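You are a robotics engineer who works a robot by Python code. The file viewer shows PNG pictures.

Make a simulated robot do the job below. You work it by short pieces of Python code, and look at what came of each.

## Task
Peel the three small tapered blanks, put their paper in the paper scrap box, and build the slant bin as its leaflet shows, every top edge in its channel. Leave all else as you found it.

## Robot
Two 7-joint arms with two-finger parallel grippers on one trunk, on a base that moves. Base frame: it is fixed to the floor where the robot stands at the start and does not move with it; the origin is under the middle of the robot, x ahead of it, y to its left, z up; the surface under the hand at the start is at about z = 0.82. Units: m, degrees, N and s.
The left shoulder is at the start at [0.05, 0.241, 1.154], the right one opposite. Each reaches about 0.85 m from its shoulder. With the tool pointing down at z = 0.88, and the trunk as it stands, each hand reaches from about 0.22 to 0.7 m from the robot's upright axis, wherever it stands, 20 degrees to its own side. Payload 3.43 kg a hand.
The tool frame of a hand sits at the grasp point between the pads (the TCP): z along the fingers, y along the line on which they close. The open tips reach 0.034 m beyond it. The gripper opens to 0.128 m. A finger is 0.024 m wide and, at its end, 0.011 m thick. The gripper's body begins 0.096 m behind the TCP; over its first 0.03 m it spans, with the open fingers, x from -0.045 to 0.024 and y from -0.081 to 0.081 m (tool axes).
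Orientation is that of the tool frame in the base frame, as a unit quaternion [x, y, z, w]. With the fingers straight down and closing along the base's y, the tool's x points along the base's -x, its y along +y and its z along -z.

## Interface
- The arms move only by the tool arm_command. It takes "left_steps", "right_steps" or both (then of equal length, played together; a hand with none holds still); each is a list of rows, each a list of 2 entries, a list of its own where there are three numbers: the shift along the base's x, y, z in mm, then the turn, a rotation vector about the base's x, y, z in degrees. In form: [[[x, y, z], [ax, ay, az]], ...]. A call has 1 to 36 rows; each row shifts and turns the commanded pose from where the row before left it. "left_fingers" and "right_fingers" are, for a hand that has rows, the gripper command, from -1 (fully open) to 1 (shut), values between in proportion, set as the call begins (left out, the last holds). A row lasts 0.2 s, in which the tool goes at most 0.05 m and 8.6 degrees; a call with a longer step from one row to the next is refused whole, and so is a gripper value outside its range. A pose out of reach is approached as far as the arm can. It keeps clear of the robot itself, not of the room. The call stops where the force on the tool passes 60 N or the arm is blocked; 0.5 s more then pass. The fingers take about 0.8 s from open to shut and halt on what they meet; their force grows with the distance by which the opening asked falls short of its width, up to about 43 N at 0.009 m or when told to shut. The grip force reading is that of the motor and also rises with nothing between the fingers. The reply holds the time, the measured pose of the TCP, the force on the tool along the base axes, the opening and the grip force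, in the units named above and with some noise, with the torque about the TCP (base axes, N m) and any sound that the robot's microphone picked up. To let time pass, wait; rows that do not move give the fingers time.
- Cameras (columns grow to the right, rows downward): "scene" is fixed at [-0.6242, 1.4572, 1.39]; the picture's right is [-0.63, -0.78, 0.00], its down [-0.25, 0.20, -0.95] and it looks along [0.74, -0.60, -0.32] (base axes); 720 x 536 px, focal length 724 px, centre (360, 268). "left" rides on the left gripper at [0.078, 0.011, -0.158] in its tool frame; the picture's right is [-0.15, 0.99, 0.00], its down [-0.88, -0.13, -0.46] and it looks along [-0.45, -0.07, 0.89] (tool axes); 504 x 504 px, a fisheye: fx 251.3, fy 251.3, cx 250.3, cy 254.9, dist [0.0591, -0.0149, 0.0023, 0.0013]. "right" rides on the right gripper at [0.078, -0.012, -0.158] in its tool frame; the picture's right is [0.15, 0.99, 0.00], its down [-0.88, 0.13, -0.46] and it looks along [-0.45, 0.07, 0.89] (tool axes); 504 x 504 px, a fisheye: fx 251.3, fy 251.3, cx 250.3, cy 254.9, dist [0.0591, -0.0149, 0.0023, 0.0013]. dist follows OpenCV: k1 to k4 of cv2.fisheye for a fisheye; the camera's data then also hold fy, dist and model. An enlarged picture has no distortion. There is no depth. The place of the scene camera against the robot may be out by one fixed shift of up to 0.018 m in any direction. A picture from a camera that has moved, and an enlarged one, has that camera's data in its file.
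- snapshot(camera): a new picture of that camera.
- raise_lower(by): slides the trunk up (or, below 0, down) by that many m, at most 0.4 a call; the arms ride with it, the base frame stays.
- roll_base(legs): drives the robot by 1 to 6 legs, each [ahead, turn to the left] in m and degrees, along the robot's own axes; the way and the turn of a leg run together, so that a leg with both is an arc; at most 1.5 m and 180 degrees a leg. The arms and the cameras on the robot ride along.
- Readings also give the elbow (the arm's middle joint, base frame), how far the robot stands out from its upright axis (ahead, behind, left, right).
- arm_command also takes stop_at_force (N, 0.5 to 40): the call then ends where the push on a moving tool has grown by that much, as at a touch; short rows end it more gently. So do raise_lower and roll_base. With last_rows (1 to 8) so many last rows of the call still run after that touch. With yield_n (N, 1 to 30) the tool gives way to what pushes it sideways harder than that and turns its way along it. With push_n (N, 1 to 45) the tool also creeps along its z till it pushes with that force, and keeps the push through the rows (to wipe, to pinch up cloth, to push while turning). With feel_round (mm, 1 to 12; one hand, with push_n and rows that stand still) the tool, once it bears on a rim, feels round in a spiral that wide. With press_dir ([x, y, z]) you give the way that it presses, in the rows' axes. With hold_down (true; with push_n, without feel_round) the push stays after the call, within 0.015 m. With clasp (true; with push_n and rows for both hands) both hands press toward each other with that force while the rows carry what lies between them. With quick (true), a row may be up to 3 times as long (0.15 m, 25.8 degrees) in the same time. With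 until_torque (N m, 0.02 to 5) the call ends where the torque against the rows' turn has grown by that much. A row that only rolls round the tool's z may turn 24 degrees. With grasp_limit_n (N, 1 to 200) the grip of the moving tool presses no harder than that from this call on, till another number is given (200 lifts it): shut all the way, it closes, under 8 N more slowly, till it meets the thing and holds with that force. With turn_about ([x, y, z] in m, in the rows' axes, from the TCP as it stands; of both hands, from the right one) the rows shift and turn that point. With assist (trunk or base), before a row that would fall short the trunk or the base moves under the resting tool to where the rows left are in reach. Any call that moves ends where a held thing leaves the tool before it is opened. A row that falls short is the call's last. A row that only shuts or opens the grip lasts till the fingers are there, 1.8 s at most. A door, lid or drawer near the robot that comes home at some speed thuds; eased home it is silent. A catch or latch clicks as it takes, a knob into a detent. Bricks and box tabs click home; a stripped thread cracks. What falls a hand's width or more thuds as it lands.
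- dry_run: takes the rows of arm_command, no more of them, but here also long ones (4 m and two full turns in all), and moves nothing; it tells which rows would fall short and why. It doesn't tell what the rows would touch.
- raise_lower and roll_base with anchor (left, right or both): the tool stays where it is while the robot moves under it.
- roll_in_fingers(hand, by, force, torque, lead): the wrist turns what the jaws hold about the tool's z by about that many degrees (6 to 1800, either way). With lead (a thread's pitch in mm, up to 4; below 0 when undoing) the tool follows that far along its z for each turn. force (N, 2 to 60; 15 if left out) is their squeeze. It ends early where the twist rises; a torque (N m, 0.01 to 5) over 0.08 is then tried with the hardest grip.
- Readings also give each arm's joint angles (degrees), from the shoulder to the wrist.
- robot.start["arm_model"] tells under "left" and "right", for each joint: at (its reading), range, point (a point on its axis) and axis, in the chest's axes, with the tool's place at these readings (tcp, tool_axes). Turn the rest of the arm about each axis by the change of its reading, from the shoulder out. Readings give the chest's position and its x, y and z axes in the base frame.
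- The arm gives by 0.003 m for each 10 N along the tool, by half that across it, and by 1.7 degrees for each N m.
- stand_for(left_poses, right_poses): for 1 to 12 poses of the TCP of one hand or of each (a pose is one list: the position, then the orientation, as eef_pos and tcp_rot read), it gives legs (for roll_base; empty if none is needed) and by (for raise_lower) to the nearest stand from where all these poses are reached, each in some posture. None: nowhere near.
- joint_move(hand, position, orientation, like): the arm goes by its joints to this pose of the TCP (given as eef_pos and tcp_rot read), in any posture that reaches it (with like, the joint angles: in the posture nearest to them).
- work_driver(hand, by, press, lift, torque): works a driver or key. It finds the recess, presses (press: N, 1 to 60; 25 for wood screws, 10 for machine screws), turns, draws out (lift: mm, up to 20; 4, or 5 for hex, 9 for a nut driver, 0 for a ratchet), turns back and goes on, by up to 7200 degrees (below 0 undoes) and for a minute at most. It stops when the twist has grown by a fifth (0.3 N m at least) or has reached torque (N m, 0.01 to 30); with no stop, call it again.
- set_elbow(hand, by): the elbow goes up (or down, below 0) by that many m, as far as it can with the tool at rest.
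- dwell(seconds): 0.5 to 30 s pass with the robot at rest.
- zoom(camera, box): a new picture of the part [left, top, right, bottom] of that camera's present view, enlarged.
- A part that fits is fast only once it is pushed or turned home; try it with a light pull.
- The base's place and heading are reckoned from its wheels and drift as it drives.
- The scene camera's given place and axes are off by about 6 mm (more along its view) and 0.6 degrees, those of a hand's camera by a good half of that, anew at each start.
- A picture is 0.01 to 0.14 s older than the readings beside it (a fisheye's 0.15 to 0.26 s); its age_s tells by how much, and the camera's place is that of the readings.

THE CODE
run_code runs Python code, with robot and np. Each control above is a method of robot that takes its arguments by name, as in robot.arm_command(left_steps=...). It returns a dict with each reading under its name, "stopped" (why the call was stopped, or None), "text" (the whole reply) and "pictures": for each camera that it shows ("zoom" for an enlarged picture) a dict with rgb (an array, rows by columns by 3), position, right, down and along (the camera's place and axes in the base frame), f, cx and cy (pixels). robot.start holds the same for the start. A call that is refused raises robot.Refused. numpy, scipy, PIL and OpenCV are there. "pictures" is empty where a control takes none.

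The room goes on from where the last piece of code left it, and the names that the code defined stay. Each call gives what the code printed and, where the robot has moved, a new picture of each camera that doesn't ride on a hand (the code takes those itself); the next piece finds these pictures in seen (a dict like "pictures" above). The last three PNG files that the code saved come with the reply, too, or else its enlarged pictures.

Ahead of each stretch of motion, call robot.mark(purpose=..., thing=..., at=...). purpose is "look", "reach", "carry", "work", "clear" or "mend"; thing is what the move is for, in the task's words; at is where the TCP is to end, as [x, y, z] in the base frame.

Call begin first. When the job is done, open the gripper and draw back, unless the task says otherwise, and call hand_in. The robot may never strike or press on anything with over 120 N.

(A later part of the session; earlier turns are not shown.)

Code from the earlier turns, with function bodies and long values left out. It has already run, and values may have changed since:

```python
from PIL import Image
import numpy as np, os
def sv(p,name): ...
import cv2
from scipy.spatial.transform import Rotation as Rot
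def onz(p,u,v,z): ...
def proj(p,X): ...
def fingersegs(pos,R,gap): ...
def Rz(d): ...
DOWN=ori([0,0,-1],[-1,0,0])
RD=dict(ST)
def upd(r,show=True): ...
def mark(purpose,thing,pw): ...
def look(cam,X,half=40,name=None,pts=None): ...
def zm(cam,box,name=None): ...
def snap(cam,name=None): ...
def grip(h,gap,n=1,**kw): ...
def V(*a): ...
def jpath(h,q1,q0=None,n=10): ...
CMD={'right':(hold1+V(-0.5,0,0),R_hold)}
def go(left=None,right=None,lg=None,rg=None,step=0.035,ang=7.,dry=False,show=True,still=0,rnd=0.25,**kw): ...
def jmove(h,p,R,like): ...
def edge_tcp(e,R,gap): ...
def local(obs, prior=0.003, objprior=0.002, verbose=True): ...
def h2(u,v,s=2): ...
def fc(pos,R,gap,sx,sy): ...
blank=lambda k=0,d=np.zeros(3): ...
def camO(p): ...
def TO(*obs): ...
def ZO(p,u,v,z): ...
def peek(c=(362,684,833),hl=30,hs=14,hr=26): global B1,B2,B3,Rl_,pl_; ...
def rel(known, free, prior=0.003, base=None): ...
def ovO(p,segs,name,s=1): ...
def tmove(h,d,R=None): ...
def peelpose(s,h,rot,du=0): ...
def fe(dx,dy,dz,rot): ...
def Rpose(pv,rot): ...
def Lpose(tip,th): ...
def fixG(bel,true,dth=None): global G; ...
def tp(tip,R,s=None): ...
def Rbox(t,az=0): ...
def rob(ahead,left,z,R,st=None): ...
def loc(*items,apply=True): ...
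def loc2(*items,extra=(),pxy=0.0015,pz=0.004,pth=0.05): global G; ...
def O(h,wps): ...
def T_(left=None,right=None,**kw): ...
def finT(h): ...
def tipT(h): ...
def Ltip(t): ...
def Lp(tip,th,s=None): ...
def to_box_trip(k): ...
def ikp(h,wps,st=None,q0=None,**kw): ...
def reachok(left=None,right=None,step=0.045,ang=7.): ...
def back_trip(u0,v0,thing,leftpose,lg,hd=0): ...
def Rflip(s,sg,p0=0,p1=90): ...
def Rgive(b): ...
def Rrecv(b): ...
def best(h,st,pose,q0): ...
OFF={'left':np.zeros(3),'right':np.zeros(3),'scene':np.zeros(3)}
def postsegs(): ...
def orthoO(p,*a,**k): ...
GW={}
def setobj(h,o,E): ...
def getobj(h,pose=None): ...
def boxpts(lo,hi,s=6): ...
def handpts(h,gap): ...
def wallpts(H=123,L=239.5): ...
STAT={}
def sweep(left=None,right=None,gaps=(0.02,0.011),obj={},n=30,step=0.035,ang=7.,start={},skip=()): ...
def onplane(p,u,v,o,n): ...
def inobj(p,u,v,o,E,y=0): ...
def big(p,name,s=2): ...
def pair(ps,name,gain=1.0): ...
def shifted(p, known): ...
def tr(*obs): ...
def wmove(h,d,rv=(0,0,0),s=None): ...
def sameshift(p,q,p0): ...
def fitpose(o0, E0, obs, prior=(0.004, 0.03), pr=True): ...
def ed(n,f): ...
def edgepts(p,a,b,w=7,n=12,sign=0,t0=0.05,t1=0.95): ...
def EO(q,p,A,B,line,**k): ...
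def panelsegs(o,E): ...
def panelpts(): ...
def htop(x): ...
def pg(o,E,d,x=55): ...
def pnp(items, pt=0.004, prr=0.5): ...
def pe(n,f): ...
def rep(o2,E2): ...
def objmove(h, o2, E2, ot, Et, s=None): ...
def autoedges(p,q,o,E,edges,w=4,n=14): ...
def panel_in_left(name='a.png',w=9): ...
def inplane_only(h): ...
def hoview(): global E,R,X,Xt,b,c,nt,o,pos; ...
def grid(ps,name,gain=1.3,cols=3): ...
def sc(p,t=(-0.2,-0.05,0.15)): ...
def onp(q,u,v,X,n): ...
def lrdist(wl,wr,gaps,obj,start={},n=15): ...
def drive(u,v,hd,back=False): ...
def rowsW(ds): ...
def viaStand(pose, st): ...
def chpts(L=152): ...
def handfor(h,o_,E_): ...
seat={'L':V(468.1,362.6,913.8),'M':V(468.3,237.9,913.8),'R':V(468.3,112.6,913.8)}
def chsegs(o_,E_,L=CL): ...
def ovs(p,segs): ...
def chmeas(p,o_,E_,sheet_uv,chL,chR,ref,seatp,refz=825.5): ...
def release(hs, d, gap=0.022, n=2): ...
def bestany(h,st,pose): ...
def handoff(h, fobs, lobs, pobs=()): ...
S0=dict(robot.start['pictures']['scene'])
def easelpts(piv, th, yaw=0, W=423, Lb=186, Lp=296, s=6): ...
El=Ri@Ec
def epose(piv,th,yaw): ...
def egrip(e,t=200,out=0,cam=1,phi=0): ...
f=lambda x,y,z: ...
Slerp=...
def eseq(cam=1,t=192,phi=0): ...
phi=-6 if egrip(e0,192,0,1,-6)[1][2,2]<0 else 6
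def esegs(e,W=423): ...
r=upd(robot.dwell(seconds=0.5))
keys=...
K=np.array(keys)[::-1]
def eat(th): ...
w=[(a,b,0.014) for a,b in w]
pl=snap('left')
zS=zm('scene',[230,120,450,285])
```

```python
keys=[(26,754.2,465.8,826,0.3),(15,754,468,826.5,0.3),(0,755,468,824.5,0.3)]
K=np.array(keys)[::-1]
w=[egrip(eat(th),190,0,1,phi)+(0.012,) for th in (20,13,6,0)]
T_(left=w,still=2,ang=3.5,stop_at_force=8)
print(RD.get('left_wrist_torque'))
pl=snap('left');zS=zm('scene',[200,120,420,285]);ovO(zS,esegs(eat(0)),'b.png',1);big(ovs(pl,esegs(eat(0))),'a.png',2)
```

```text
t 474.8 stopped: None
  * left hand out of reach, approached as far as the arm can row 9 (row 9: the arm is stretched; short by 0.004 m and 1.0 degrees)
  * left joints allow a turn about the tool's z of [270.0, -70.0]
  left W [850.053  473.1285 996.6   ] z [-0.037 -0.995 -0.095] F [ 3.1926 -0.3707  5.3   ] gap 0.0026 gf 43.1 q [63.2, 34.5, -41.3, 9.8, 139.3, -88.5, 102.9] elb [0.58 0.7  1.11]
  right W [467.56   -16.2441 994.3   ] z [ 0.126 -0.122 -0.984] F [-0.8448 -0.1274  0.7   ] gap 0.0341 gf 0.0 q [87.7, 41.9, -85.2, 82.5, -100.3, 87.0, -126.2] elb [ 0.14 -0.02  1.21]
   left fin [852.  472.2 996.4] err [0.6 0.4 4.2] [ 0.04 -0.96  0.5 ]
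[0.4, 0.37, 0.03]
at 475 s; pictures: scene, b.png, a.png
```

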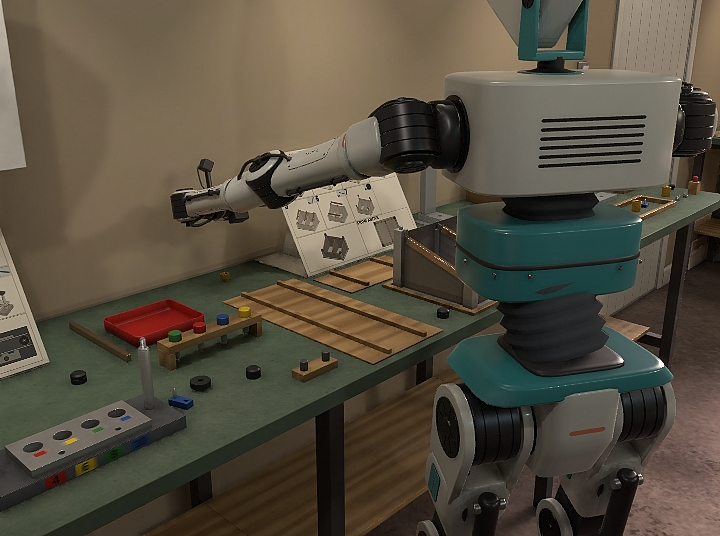

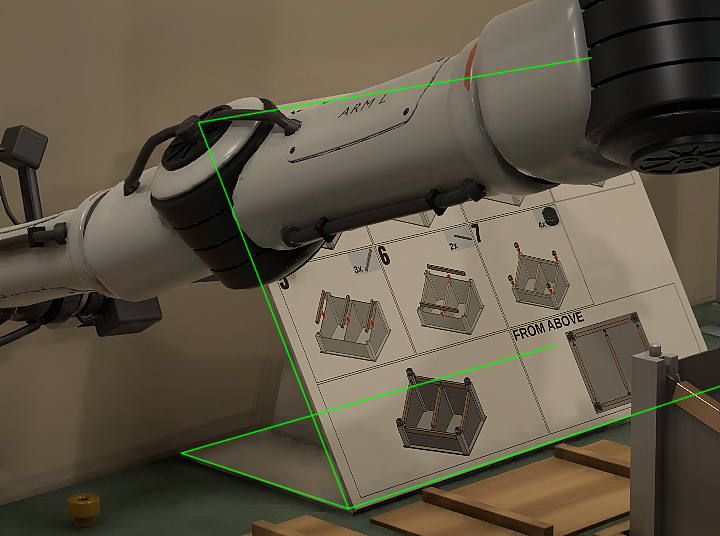

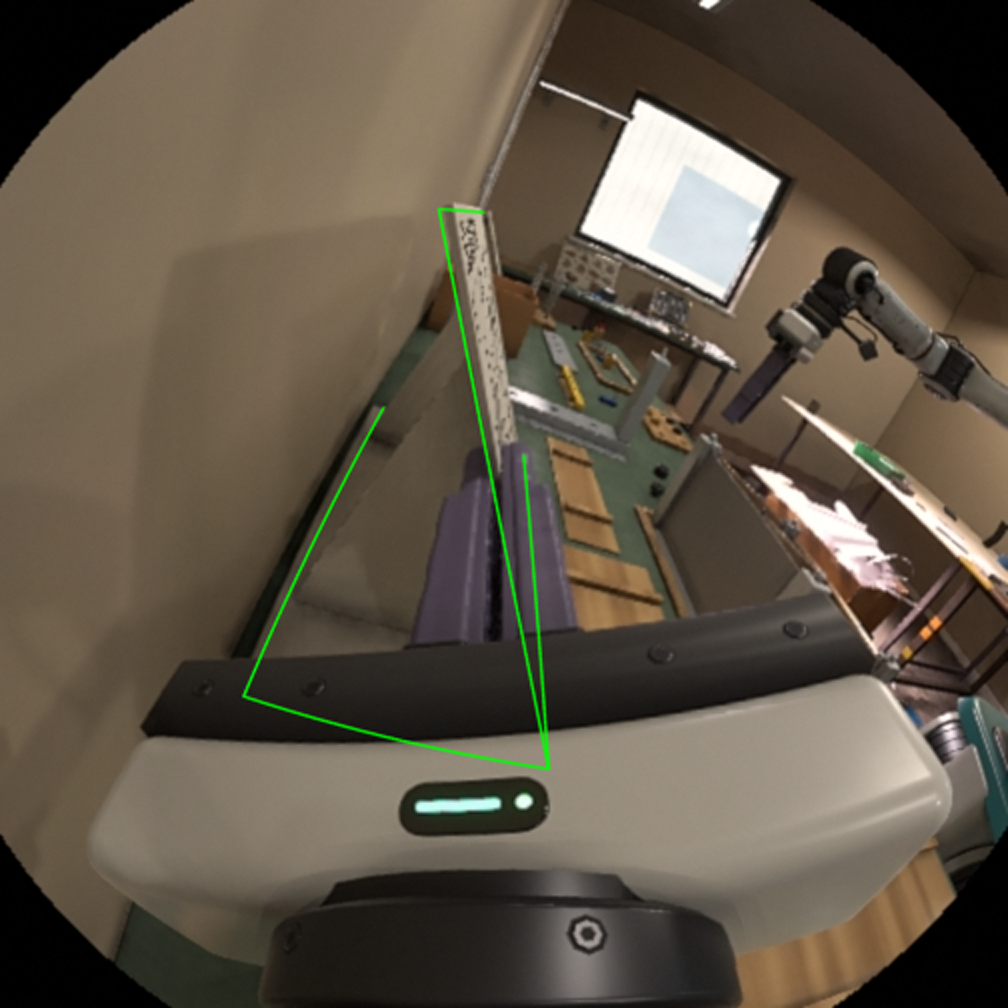

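```python
s1=snap('scene')
def crop(p,b,s=4): return cv2.resize(np.ascontiguousarray(p['rgb'][b[1]:b[3],b[0]:b[2]]),None,fx=s,fy=s,interpolation=cv2.INTER_CUBIC)
b=[240,130,430,300]
Image.fromarray(np.concatenate([crop(S0,b),crop(s1,b)],1)).save('a.png')
zT=zm('scene',[0,220,240,400]);big(zT,'b.png',2)
```

```text
at 475 s; pictures: a.png, b.png
```

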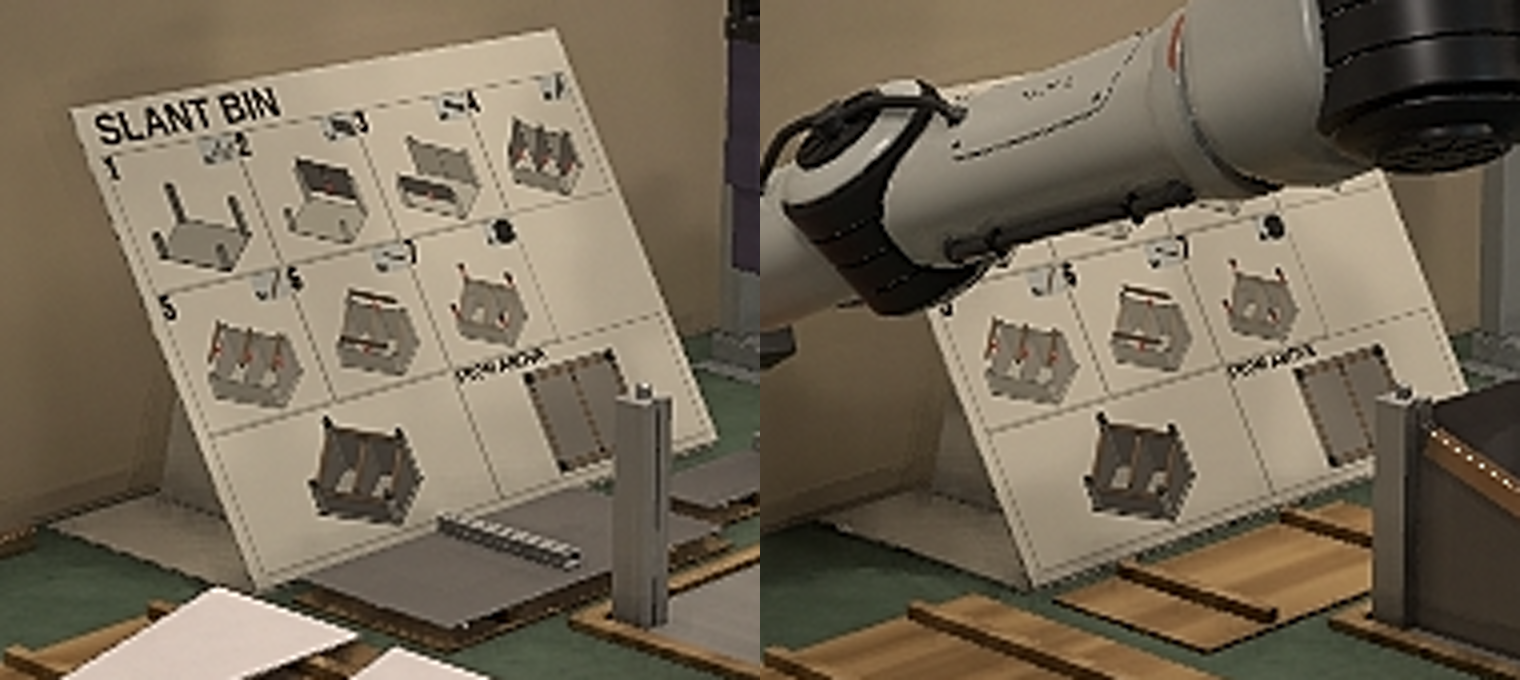

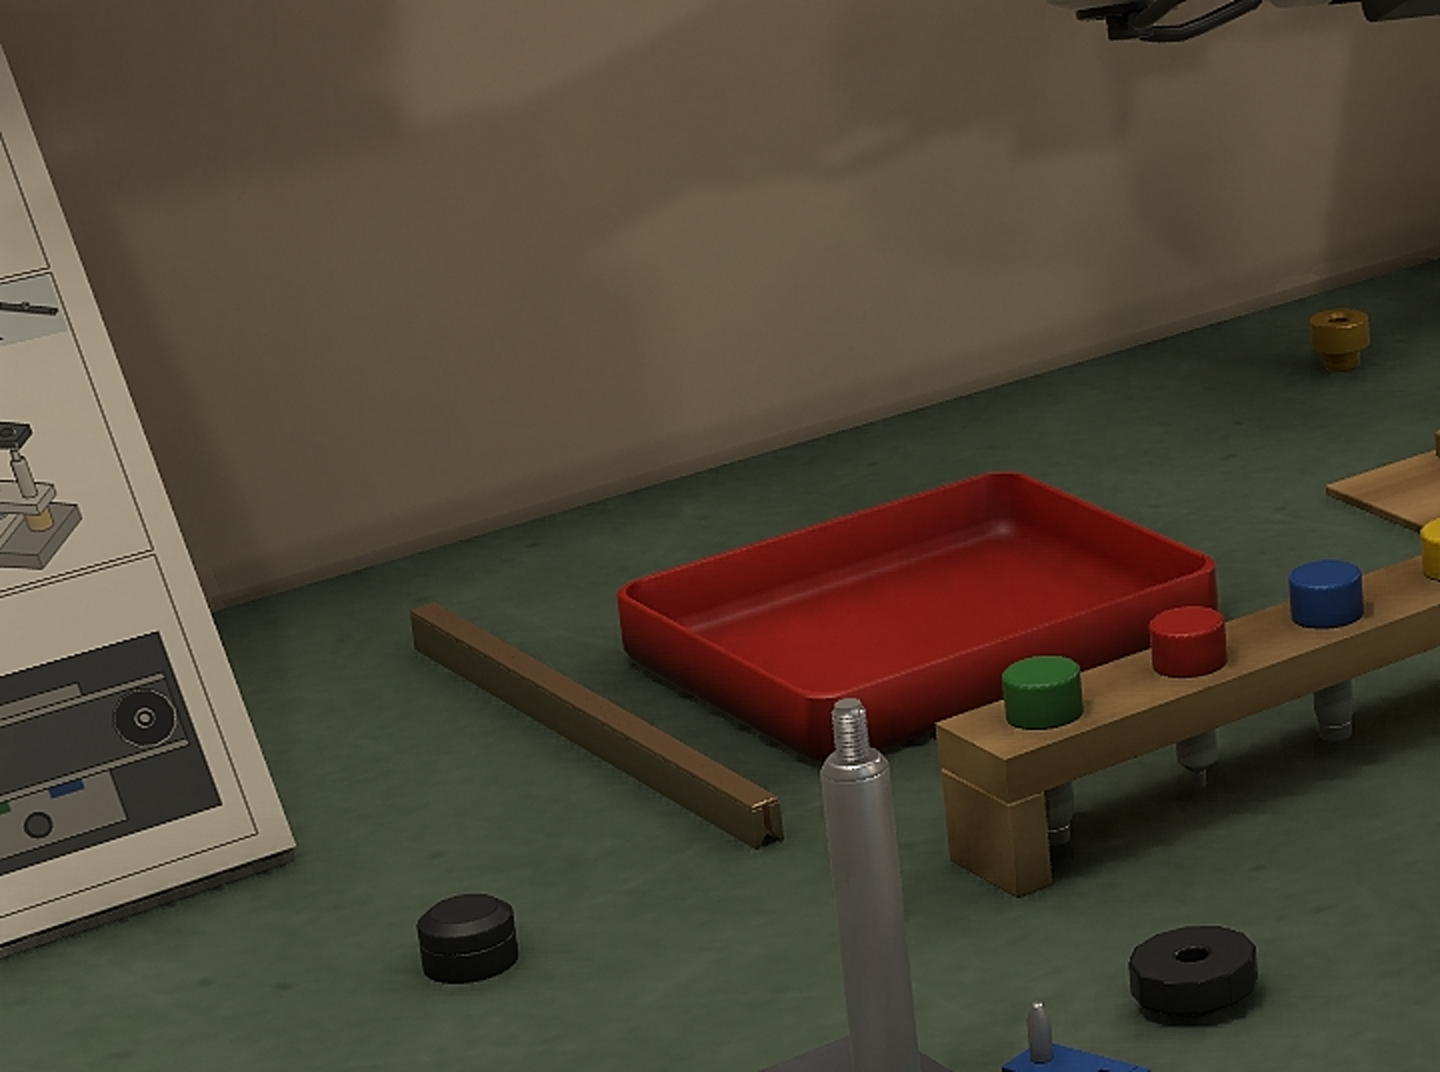

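```python
qT=camO(zT)
f=lambda x,y,z:(onz(qT,*h2(x,y),z/1000)*1000).round(1)
print('ch top',[f(*x,831.9) for x in ((411,610),(435,602),(754,805),(779,797))],'bottom',[f(*x,819) for x in ((414,648),(759,848),(784,838))])
print('cap4',f(466,910,834),f(468,963,819))
print('easel2',f(295,850,823),f(0,945,823))
print('tray',[f(*x,842) for x in ((620,595),(812,697),(1214,562),(1005,473))])
print('tall pin', f(848,705,960))
e1=epose((753,467,823),0,0.3)
STAT['leaflet']=easelpts((753,467,821),0,0.3)
c2=f(295,850,823)
STAT['easel2']=easelpts((c2[0]-2,c2[1]+423,821),0,0)
STAT['tallpin']=boxpts((437,1050,819),(457,1070,962))
STAT['twopin']=boxpts((388,742,819),(417,817,857))
```

```text
ch top [array([874.2, 975.6, 831.9]), array([874.9, 967.2, 831.9]), array([662.4, 974.4, 831.9]), array([662. , 966.7, 831.9])] bottom [array([873.8, 976.5, 819. ]), array([660.7, 975.3, 819. ]), array([661.3, 966.9, 819. ])]
cap4 [ 655.4 1065.3  834. ] [ 654.1 1067.3  819. ]
easel2 [ 749.1 1071.9  823. ] [ 750.2 1154.2  823. ]
tray [array([813.6, 934.3, 842. ]), array([697.9, 933.9, 842. ]), array([699.1, 787.9, 842. ]), array([818. , 790.2, 842. ])]
tall pin [ 442.2 1061.   960. ]
at 475 s; pictures: none, as the robot has not moved
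```

```python
p0,R0=finT('left')
sl=Slerp([0,1],Rot.from_matrix([R0,DOWN]))
pick=V(742.7,971,861.9)
ap=[(p0+V(-3,55,6),R0,0.02),(p0+V(-50,110,10),sl(0.08).as_matrix()),(V(730,760,1000),sl(0.5).as_matrix()),(V(735,930,950),sl(0.92).as_matrix()),(pick+V(0,0,60),DOWN),(pick+V(0,0,30),DOWN,0.02)]
CMD.pop('left',None)
sweep(left=ap,gaps=(0.024,0.034),n=100)
sweep(left=ap[1:],gaps=(0.03,0.034),n=100,start={'left':ap[0][:2]})
reachok(left=O('left',ap+[(pick,DOWN)]),step=0.05,ang=10)
_=ikp('left',ap+[(pick,DOWN)])
```

```text
{('left', 'leaflet'): (7, 7), ('left', 'wall'): (13, 0), ('left', 'tray'): (15, 99), ('left', 'easel2'): (52, 99), ('left', 'table'): (39, 99)}
{('left', 'leaflet'): (23, 0), ('left', 'wall'): (16, 0), ('left', 'tray'): (13, 99), ('left', 'easel2'): (52, 99), ('left', 'table'): (39, 99)}
every row is in reach
left [ 62.  39. -40.  10. 139. -93. 103.] err 0.000 elbow [0.57 0.73 1.11] wrist [0.86 0.76 1.02]
left [ 47.  53. -34.  36. 140. -93. 103.] err 0.000 elbow [0.54 0.81 1.1 ] wrist [0.84 0.81 1.04]
left [  91.   68. -113.   35.  145. -109.   47.] err 0.000 elbow [0.54 0.86 1.21] wrist [0.83 0.9  1.16]
left [ 117.   89. -125.   61.   99.  -89.   10.] err 0.000 elbow [0.46 0.94 1.22] wrist [0.76 0.95 1.18]
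left [ 114.   93. -125.   62.   94.  -80.    0.] err 0.000 elbow [0.45 0.95 1.21] wrist [0.74 0.97 1.16]
left [ 106.   91. -125.   60.  100.  -73.   -1.] err 0.000 elbow [0.45 0.95 1.21] wrist [0.74 0.97 1.13]
left [  97.   88. -125.   58.  106.  -67.   -3.] err 0.000 elbow [0.47 0.94 1.21] wrist [0.74 0.97 1.1 ]
at 475 s; pictures: scene
```

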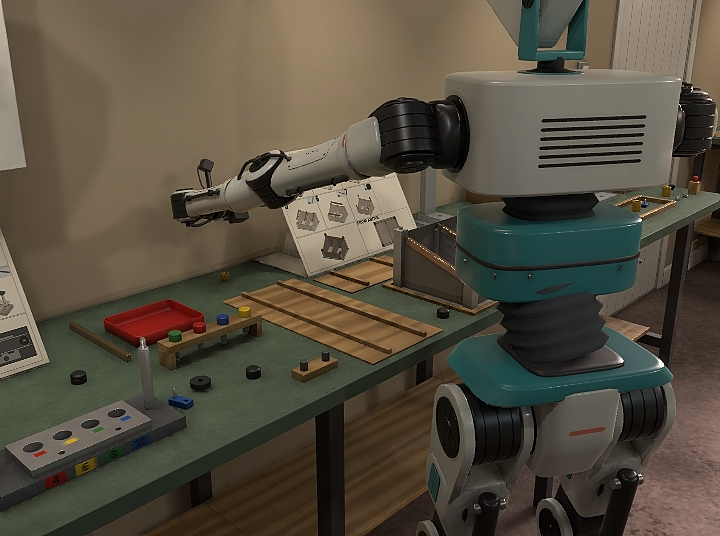

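```python
mark('clear','leaflet easel',ap[0][0])
release(['left'],(0,0,2),gap=0.028,n=3)
CMD.pop('left',None)
print(finT('left')[0],p0)
mark('reach','second long channel',pick)
T_(left=ap,still=2,ang=6.)
zA=look('left',[V(662,971,832),V(720,971,832)],half=50);zT=zm('scene',[40,260,180,365])
p1,R1=finT('left')
sg=chsegs(V(768.3,971,819),np.eye(3),212.5)
pair([ovs(zA,sg),ovs(zT,fingersegs(p1,R1,0.028))],'a.png',1.2)
pl=snap('left');big(pl,'b.png',2)
```

```text
[0.8475 0.4681 0.9925] [0.8506 0.4689 0.9932]
t 482.0 stopped: None
  * left_mean force [0.35, -0.31, -0.57]
  * right_mean force [0.12, 0.24, 0.17]
  * left joints allow a turn about the tool's z of [170.0, -170.0]
  left W [742.0183 975.2838 897.4   ] z [-0.004 -0.004 -1.   ] F [-0.4832  0.6136 -0.3   ] gap 0.0285 gf 0.0 q [71.5, 91.2, -90.0, 59.3, 100.2, -74.6, -2.0] elb [0.45 0.95 1.21]
  right W [467.6371 -16.3626 994.4   ] z [ 0.126 -0.123 -0.984] F [ 0.4328  0.1126 -0.6   ] gap 0.0341 gf 0.0 q [88.0, 41.9, -85.1, 82.5, -100.1, 87.4, -126.2] elb [ 0.14 -0.02  1.21]
   left fin [740.8 973.5 895.6] err [-3.3 -0.8  0.5] [-0.26  0.4  -0.11]
at 482 s; pictures: scene, a.png, b.png
```

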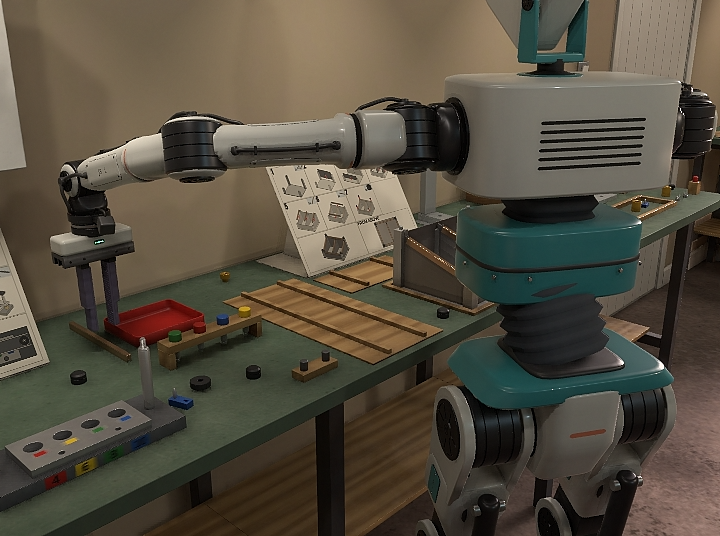

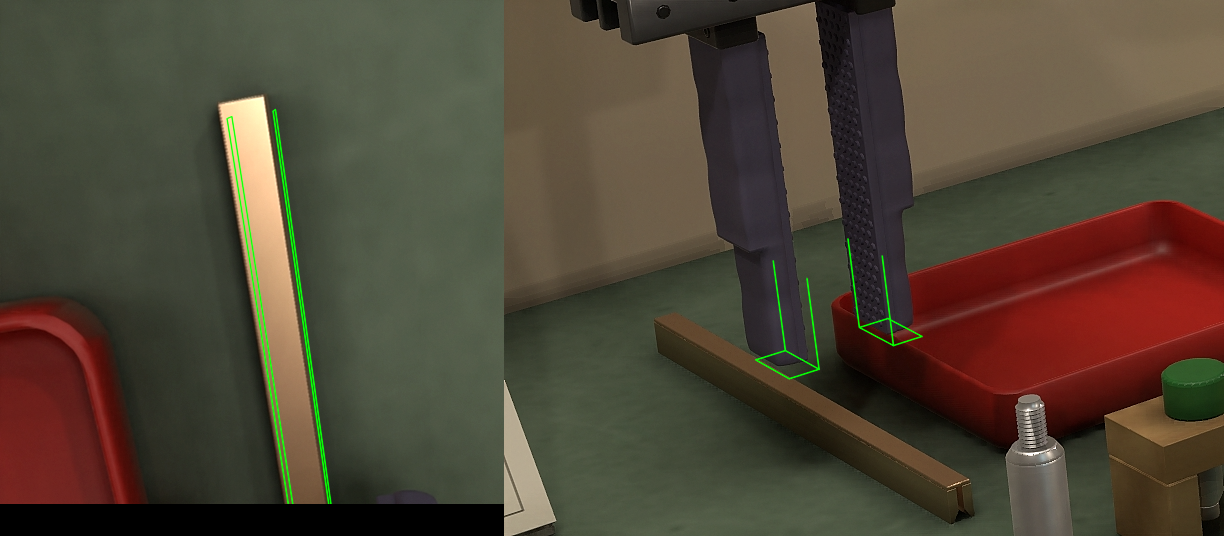

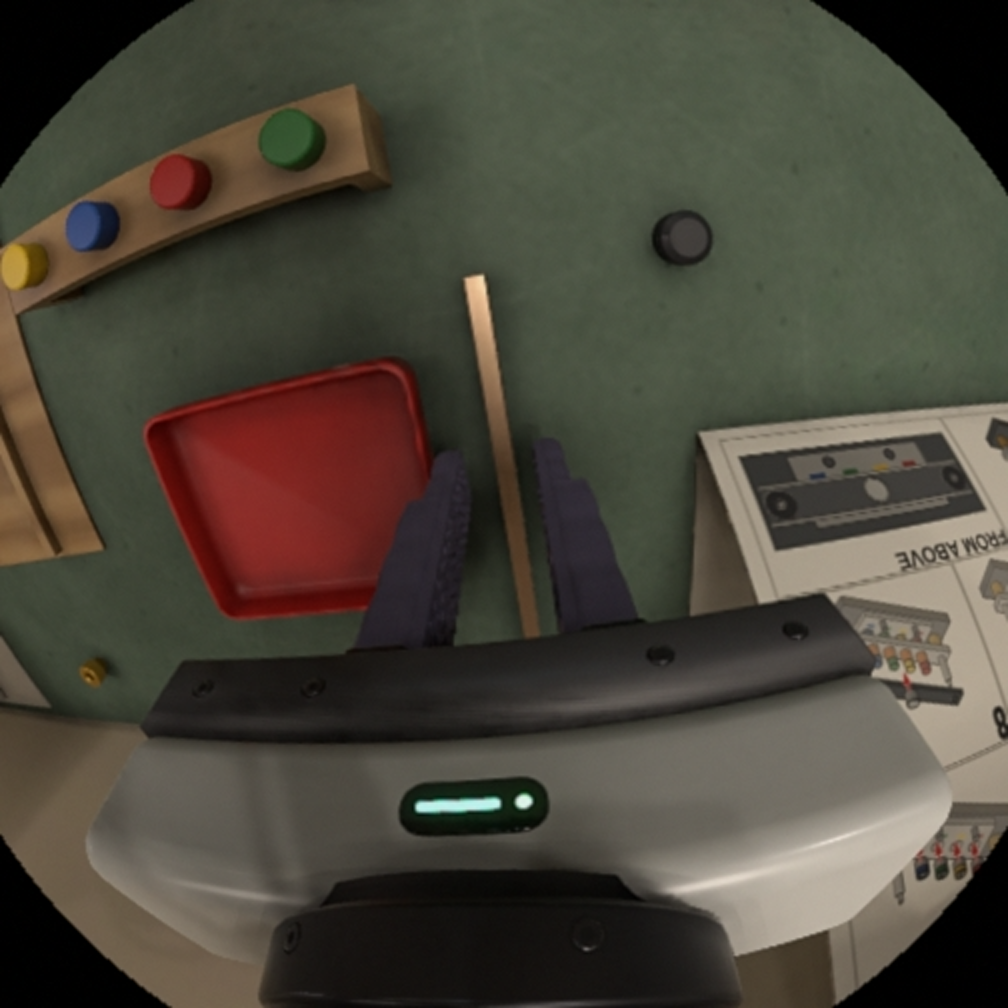

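```python
qT=camO(zT)
X1=p1+R1@V(0,14.2+4.5,34);X2=p1+R1@V(0,-14.2-4.5,34)
t=handoff('left',[(qT,778.5-504,355,X1),(qT,887-504,324,X2)],[],[(zA,219,102,(662.2,966.8,831.9)),(zA,266,95,(662.2,975.2,831.9))])
e1_=edgepts(zA,(223,125),(286,490),w=4);e2_=edgepts(zA,(268,120),(326,490),w=4);print(e1_,e2_)
q=camO(zA);q['position']=q['position']+t
for e in (e1_,e2_): print([(onz(q,*x,0.8319)*1000).round(1) for x in e[0]])
print((p1+t)*1000,R1)
```

```text
res [-0.5 -0.9 -0.2  0.8  1.4  0.2  0.2  0.3 -0.   0.1  0.1 -0. ] t [2.7 0.7 2.5]
(array([[224.9, 143.5],
       [279.6, 472.3]]), 0.14, 12) (array([[269.6, 138.7],
       [320.2, 472. ]]), 0.09, 12)
[array([668.9, 966.3, 831.9]), array([732.4, 966.7, 831.9])]
[array([669.3, 974.6, 831.9]), array([733.5, 975.1, 831.9])]
[742.0688 970.8932 894.8888] [[-1.      0.0019 -0.007 ]
 [ 0.002   1.     -0.0046]
 [ 0.007  -0.0046 -1.    ]]
at 482 s; pictures: none, as the robot has not moved
```

```python
OFF['left']=OFF['left']+t
CMD.pop('left',None)
Rp=Rz(0.3)@DOWN
T_(left=[(V(742.7,971,861.4),Rp,0.02)],still=1,lg=0.022)
zT=zm('scene',[60,295,140,365]);p1,R1=finT('left');print(p1)
zA=look('left',[V(662,971,832),V(720,971,832)],half=50)
pair([ovs(zA,chsegs(V(768.3,971,819),Rz(0.3),212.5)),zT],'a.png',1.3)
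```

```text
t 483.6 stopped: None
  * left joints allow a turn about the tool's z of [170.0, -170.0]
  left W [742.045  975.8915 863.9   ] z [ 0.011  0.007 -1.   ] F [-0.9782  0.2075  0.4   ] gap 0.0224 gf 0.0 q [67.5, 89.3, -93.0, 58.1, 103.7, -67.9, -2.2] elb [0.46 0.94 1.2 ]
  right W [467.6371 -16.3626 994.4   ] z [ 0.126 -0.123 -0.984] F [-0.0356  0.3142  0.7   ] gap 0.0341 gf 0.0 q [88.0, 41.9, -85.1, 82.5, -100.1, 87.4, -126.2] elb [ 0.14 -0.02  1.21]
   left fin [743.2 972.8 863.2] err [ 1.8 -0.8  1.1] [ 0.21 -0.51  0.11]
[0.7445 0.9702 0.8625]
at 484 s; pictures: scene, a.png
```

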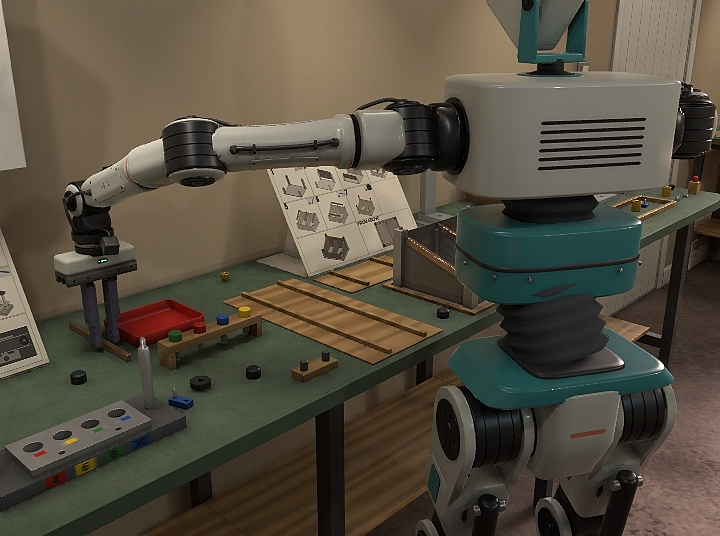

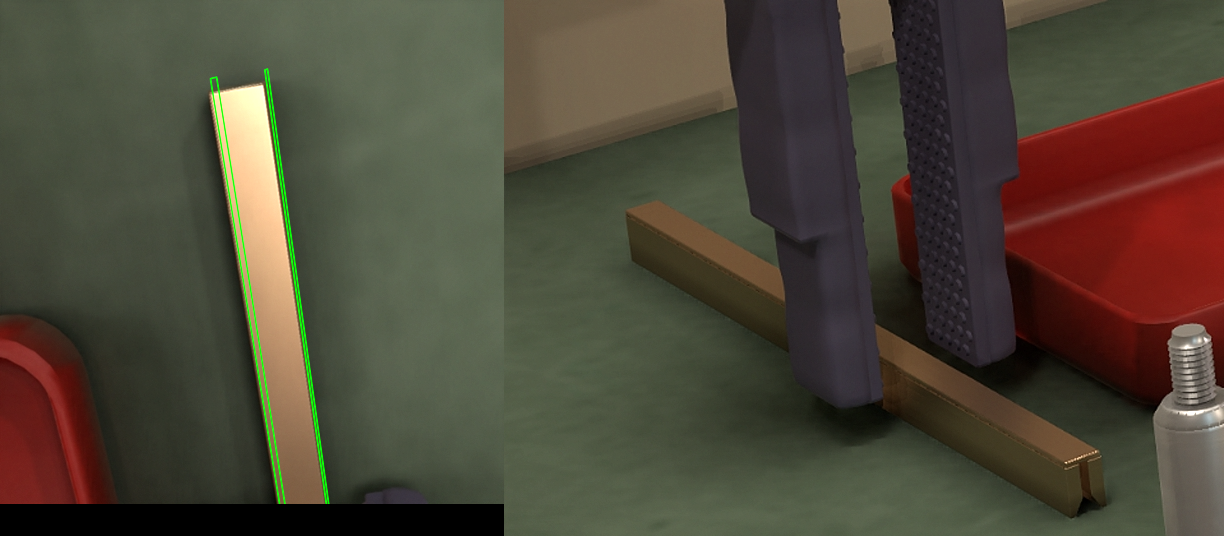

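```python
qT=camO(zT);nv=np.array([0,1.,0])
for x,v_ in (((883,400),982.2),((978,364),959.8),((926,336),959.8),((1064,464),975.2),((1072,517),975.2)):
    print(onp(qT,x[0]-504,x[1],(0,v_,0),nv).round(1))
```

```text
[732.9 982.2 826.9]
[729.2 959.8 829.8]
[753.8 959.8 829.4]
[662.6 975.2 831.2]
[661.7 975.2 818.3]
at 484 s; pictures: none, as the robot has not moved
```

```python
r=upd(robot.arm_command(left_steps=rowsW([(0,0.3,-1.7)]+[(0,0,0)]*5),left_fingers=1.));CMD.pop('left',None)
zT=zm('scene',[60,295,140,365]);zA=look('left',[V(662,971,832),V(720,971,832)],half=50)
pair([zA,zT],'a.png',1.3)
p1,R1=finT('left');print(p1,R1)
```

```text
t 484.9 stopped: None
  * left_mean force [0.2, -0.13, 0.36]
  * right_mean force [0.11, -0.06, 0.23]
  * left joints allow a turn about the tool's z of [170.0, -170.0]
  left W [743.1151 975.1534 862.8   ] z [ 0.011  0.007 -1.   ] F [0.5158 0.5039 0.5   ] gap 0.0083 gf 42.7 q [67.2, 89.2, -93.1, 57.9, 103.9, -67.5, -2.3] elb [0.46 0.94 1.2 ]
  right W [467.6371 -16.3626 994.4   ] z [ 0.126 -0.123 -0.984] F [ 0.5514  0.1897 -0.2   ] gap 0.0341 gf 0.1 q [88.0, 41.9, -85.1, 82.5, -100.1, 87.4, -126.2] elb [ 0.14 -0.02  1.21]
[0.744  0.9704 0.859 ] [[-1.     -0.0043  0.0089]
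 [-0.0042  1.      0.0025]
 [-0.0089  0.0024 -1.    ]]
at 485 s; pictures: scene, a.png
```

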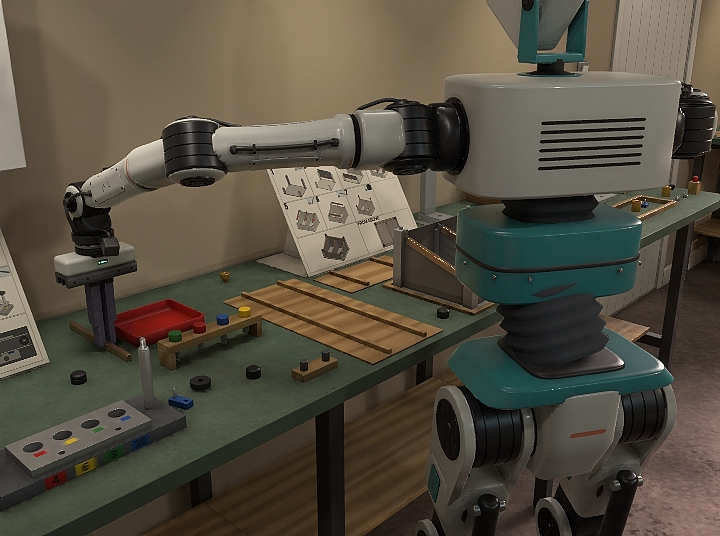

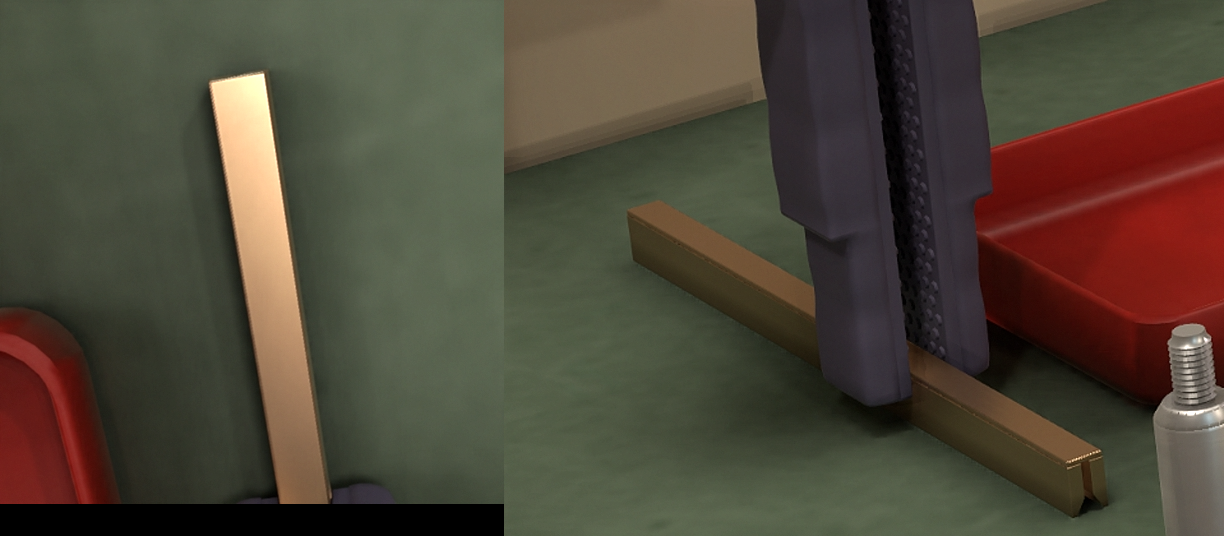

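```python
OFF['left']=OFF['left']+V(-1.2,0,1.3)
setobj('left',V(768.5,970.5,819),Rz(180.24));print(GW['left'])
p1,R1=finT('left')
hov=handfor('left',seat['B']+V(0,0,13),El)
Rh=hov[1];sl=Slerp([0,1],Rot.from_matrix([R1,Rh]))
wl=[(p1+V(0,0,45),R1),(V(680,900,985),sl(0.1).as_matrix()),(V(600,700,1030),sl(0.6).as_matrix()),(V(563,480,1045),Rh),(hov[0]+V(0,0,45),Rh),(hov[0],Rh,0.02)]
OFF_c=OFF['left'].copy();print(OFF_c,hov[0])
sweep(left=wl,gaps=(0.008,0.034),obj={'left':chpts(212.5)},n=120)
reachok(left=O('left',wl));_=ikp('left',wl)
```

```text
(array([-0.0253, -0.0001,  0.0416]), array([[ 1.    ,  0.    , -0.0089],
       [ 0.0001, -1.    ,  0.0024],
       [-0.0089, -0.0024, -1.    ]]))
[ 0.0001 -0.0026  0.0006] [0.5633 0.2636 0.9993]
{('left', 'tray'): (18, 0), ('left', 'easel2'): (40, 0), ('left', 'table'): (7, 0), ('left_obj', 'wall'): (75, 0), ('left_obj', 'pins'): (29, 12), ('left_obj', 'tray'): (28, 6), ('left_obj', 'table'): (0, 0), ('left_obj', 'BL'): (8, 119), ('left_obj', 'back'): (12, 119), ('left_obj', 'pL'): (21, 119), ('left_obj', 'chL'): (30, 119), ('left', 'BL'): (50, 99), ('left', 'pL'): (63, 98), ('left_obj', 'pM'): (11, 119), ('left', 'back'): (19, 119), ('left_obj', 'chM'): (27, 119), ('left', 'chL'): (72, 98), ('left_obj', 'BR'): (9, 119), ('left_obj', 'pR'): (21, 119), ('left', 'pM'): (22, 119), ('left_obj', 'chR'): (30, 119), ('left', 'chM'): (29, 119)}
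every row is in reach
left [ 72.  92. -89.  62.  99. -75.   0.] err 0.000 elbow [0.45 0.95 1.21] wrist [0.74 0.97 1.14]
left [ 76. 105. -79.  93.  93. -87.  10.] err 0.000 elbow [0.39 0.98 1.23] wrist [0.68 0.9  1.22]
left [ 79.  94. -69. 124.  96. -97.   8.] err 0.000 elbow [0.44 0.95 1.22] wrist [0.6  0.7  1.27]
left [ 94.  52. -82. 117.  97. -98.   7.] err 0.000 elbow [0.58 0.78 1.23] wrist [0.56 0.48 1.28]
left [ 94.  11. -84.  74.  92. -97.   4.] err 0.000 elbow [0.57 0.56 1.24] wrist [0.56 0.27 1.28]
left [ 88.  12. -83.  75.  86. -95.   5.] err 0.000 elbow [0.57 0.57 1.21] wrist [0.56 0.27 1.24]
at 485 s; pictures: scene
```

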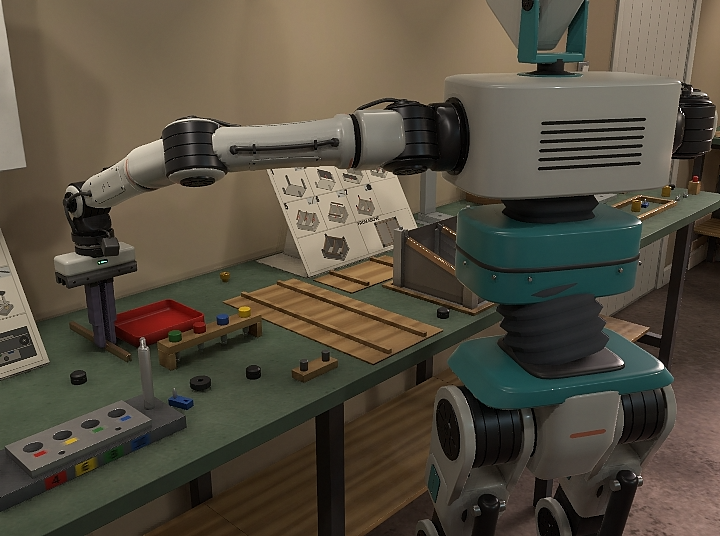

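```python
wl[0]=(p1+V(0,0,70),R1)
mark('carry','long channel for the back wall',hov[0])
T_(left=wl,still=2)
o_,E_=getobj('left');print(o_,E_)
zA=look('left',[V(563.3,350,955)],half=30);zC=look('right',[V(563.3,125,955)],half=30)
zS=zm('scene',[385,205,465,265])
pair([zA,zC],'a.png',1.4);big(zS,'b.png',2)
```

```text
t 491.0 stopped: None
  * left_mean force [-0.2, 0.06, -0.98]
  * right_mean force [0.34, -0.07, 0.31]
  * left joints allow a turn about the tool's z of [170.0, -170.0]
  left W [562.9603 268.1488 999.8   ] z [ 0.001 -0.007 -1.   ] F [ 0.4476 -0.2994 -0.2   ] gap 0.0083 gf 42.8 q [87.5, 12.6, -82.8, 76.6, 86.0, -95.4, 5.3] elb [0.57 0.57 1.21]
  right W [467.7349 -16.3834 994.6   ] z [ 0.126 -0.122 -0.984] F [-0.1482  0.747  -0.5   ] gap 0.0341 gf 0.1 q [87.1, 41.9, -84.0, 82.5, -100.8, 87.8, -126.3] elb [ 0.14 -0.02  1.21]
   left fin [562.4 269.1 999.5] err [-0.8  2.9  0.8] [0.22 0.1  0.29]
[0.5625 0.241  0.9587] [[-0.005  -1.      0.0017]
 [ 1.     -0.005  -0.0038]
 [ 0.0038  0.0017  1.    ]]
at 491 s; pictures: scene, a.png, b.png
```

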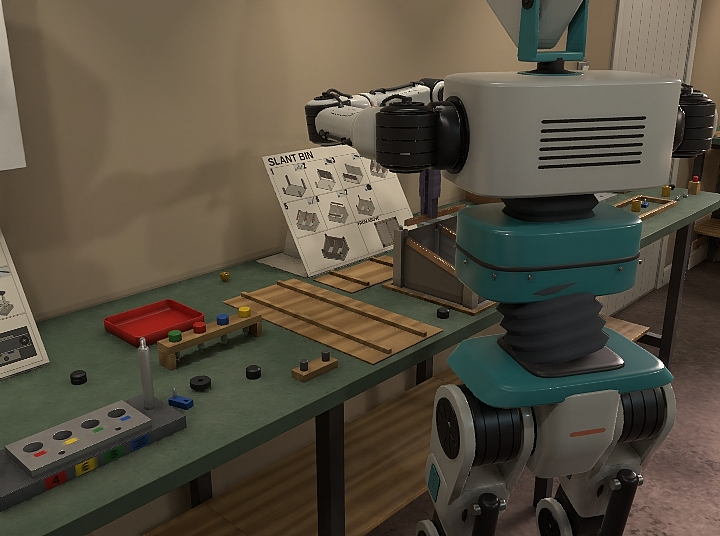

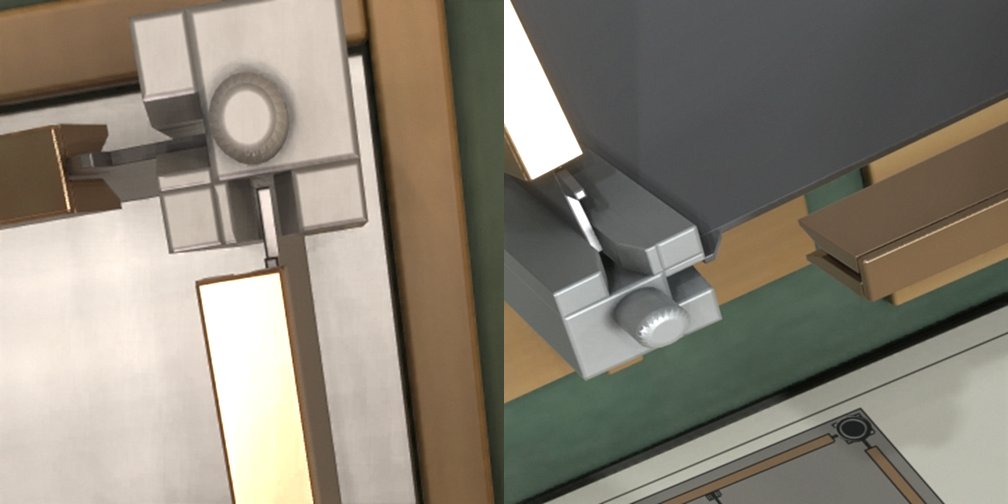

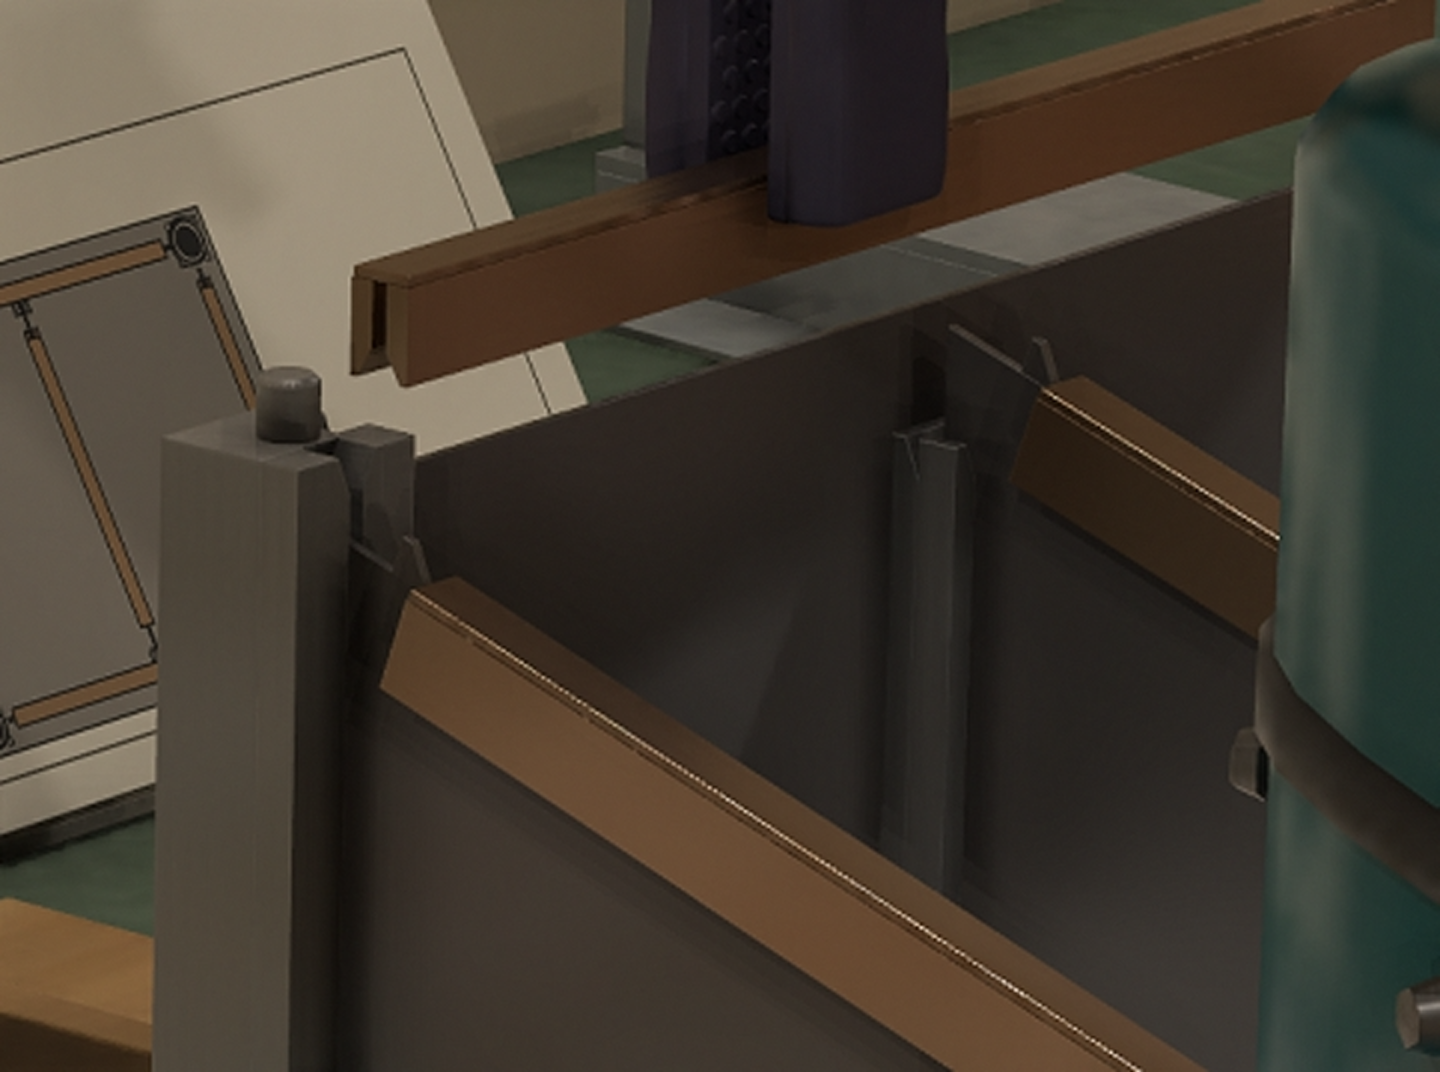

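```python
qA=shifted(zA,[('BLs',131,17),('BLi',168,252),('BLw',367,223)])
qC=shifted(zC,[('BRi',191,225),('BRs',49,293),('BRo',80,378),('BRw',218,319)])
qS=shifted(zS,[('BLo',*h2(163,437)),('BLs',*h2(298,468)),('BLi',*h2(413,436))])
Lh=106.25
# channel frame: x=+v, y=-u, z up
obs=[(qA,196,282,(Lh,4.2,12.9),None),(qA,283,268,(Lh,-4.2,12.9),None),
(qS,*h2(357,265),(Lh,-4.2,12.9),None),(qS,*h2(412,276),(Lh,4.2,12.9),None),(qS,*h2(408,386),(Lh,4.2,0),None),(qS,*h2(351,374),(Lh,-4.2,0),None),
(qC,357,262,(-Lh,4.2,12.9),None),(qC,366,300,(-Lh,-4.2,12.9),None),(qC,294,221,(-Lh,4.2,0),None),(qC,303,257,(-Lh,-4.2,0),None)]
o2,E2=fitpose(o_,E_,obs)
print(o2*1000,[(o2+E2@V(s*Lh,0,0))*1000 for s in (1,-1)])
print('sheet',(onz(qA,270,245,0.950)*1000).round(1),(onz(qA,264,195,0.945)*1000).round(1))
pair([ovs(zA,[x-(qA['position']-camO(zA)['position']) for x in chsegs(o2,E2,212.5)]),ovs(zC,[x-(qC['position']-camO(zC)['position']) for x in chsegs(o2,E2,212.5)])],'a.png',1.3)
```

```text
left shift [-1.22  1.08  0.6 ] res [0.17 0.13 0.12]
right shift [-2.55 -0.47  0.2 ] res [0.27 0.21 0.41 0.18]
scene shift [-0.15  0.25  0.18] res [0.38 0.28 0.37]
res [ 0.1 -0.2 -0.  -0.4 -0.1  0.   0.1  0.2 -0.4  0.2  0.3 -0.4  0.1 -0.   0.4 -0.2 -0.3  0.3 -0.1 -0.1 -0.2 -0.1 -0.2 -0.2  0.1  0.2  0.2  0.2  0.2  0.2] d [-0.4  1.5 -2.9] rot [0.63 0.83 0.63]
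[562.1143 242.4371 955.8214] [array([560.4338, 348.6619, 957.4167]), array([563.7948, 136.2124, 954.2261])]
sheet [563.3 350.9 950. ] [563.2 355.9 945. ]
at 491 s; pictures: a.png
```

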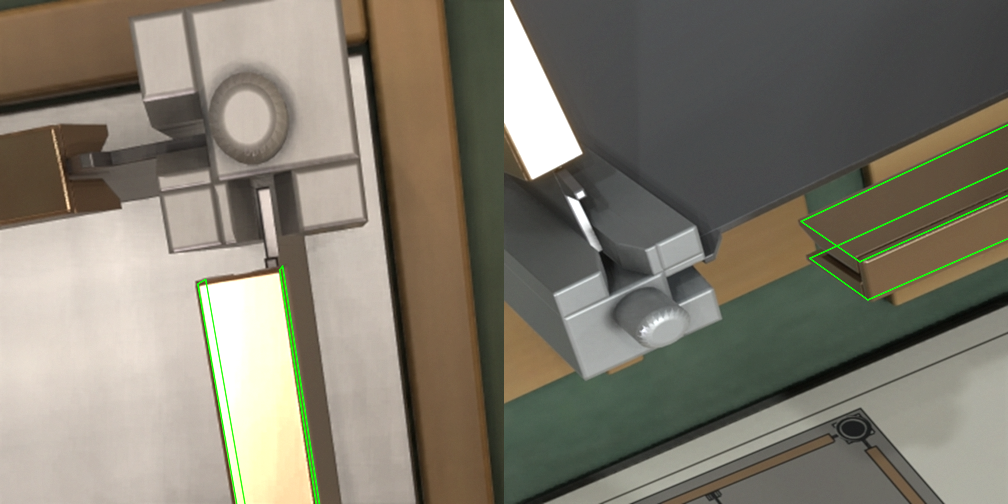

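```python
eB=edgepts(zS,h2(620,322),h2(1290,126),w=4);print(eB)
zB=look('left',[V(563.3,300,965)],half=55)
qB=camO(zB);qB['position']=qB['position']+(qA['position']-camO(zA)['position'])
uvL=proj(qB,np.array([o2+E2@V(x,4.2,12.9) for x in (95,48)]));uvR=proj(qB,np.array([o2+E2@V(x,-4.2,12.9) for x in (95,48)]))
eL=edgepts(zB,*uvL,w=5);eR=edgepts(zB,*uvR,w=5);print(eL,eR)
obs2=obs+[(qS,*x,(0,4.2,0),(10,4.2,0)) for x in eB[0]]*2+[(qB,*x,(0,4.2,12.9),(10,4.2,12.9)) for x in eL[0]]+[(qB,*x,(0,-4.2,12.9),(10,-4.2,12.9)) for x in eR[0]]
o2,E2=fitpose(o_,E_,obs2)
print(o2*1000,[(o2+E2@V(s*Lh,0,0))*1000 for s in (1,-1)])
ovO(zS,[x-(qS['position']-camO(zS)['position']) for x in chsegs(o2,E2,212.5)],'a.png',2)
```

```text
(array([[326.6, 156.3],
       [627.3,  65.3]]), 0.21, 12)
(array([[190. ,  59.5],
       [228.2, 304.4]]), 0.49, 10) (array([[237.9,  51.4],
       [264.7, 230.1]]), 0.09, 8)
res [ 0.1 -0.4 -0.  -0.4 -0.4  0.  -0.1  0.1 -0.5  0.   0.2 -0.6  0.  -0.1  0.3 -0.3 -0.4  0.3 -0.2  0.2 -0.1 -0.1  0.  -0.1  0.1  0.4  0.3  0.2  0.3  0.4  0.2
 -0.4  0.2 -0.4 -0.2  0.5  0.2  0.2] d [-0.9  1.1 -2.4] rot [0.27 0.25 0.32]
[561.6667 242.0743 956.3021] [array([560.5443, 348.3145, 957.2072]), array([562.7892, 135.8341, 955.397 ])]
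at 491 s; pictures: a.png
```

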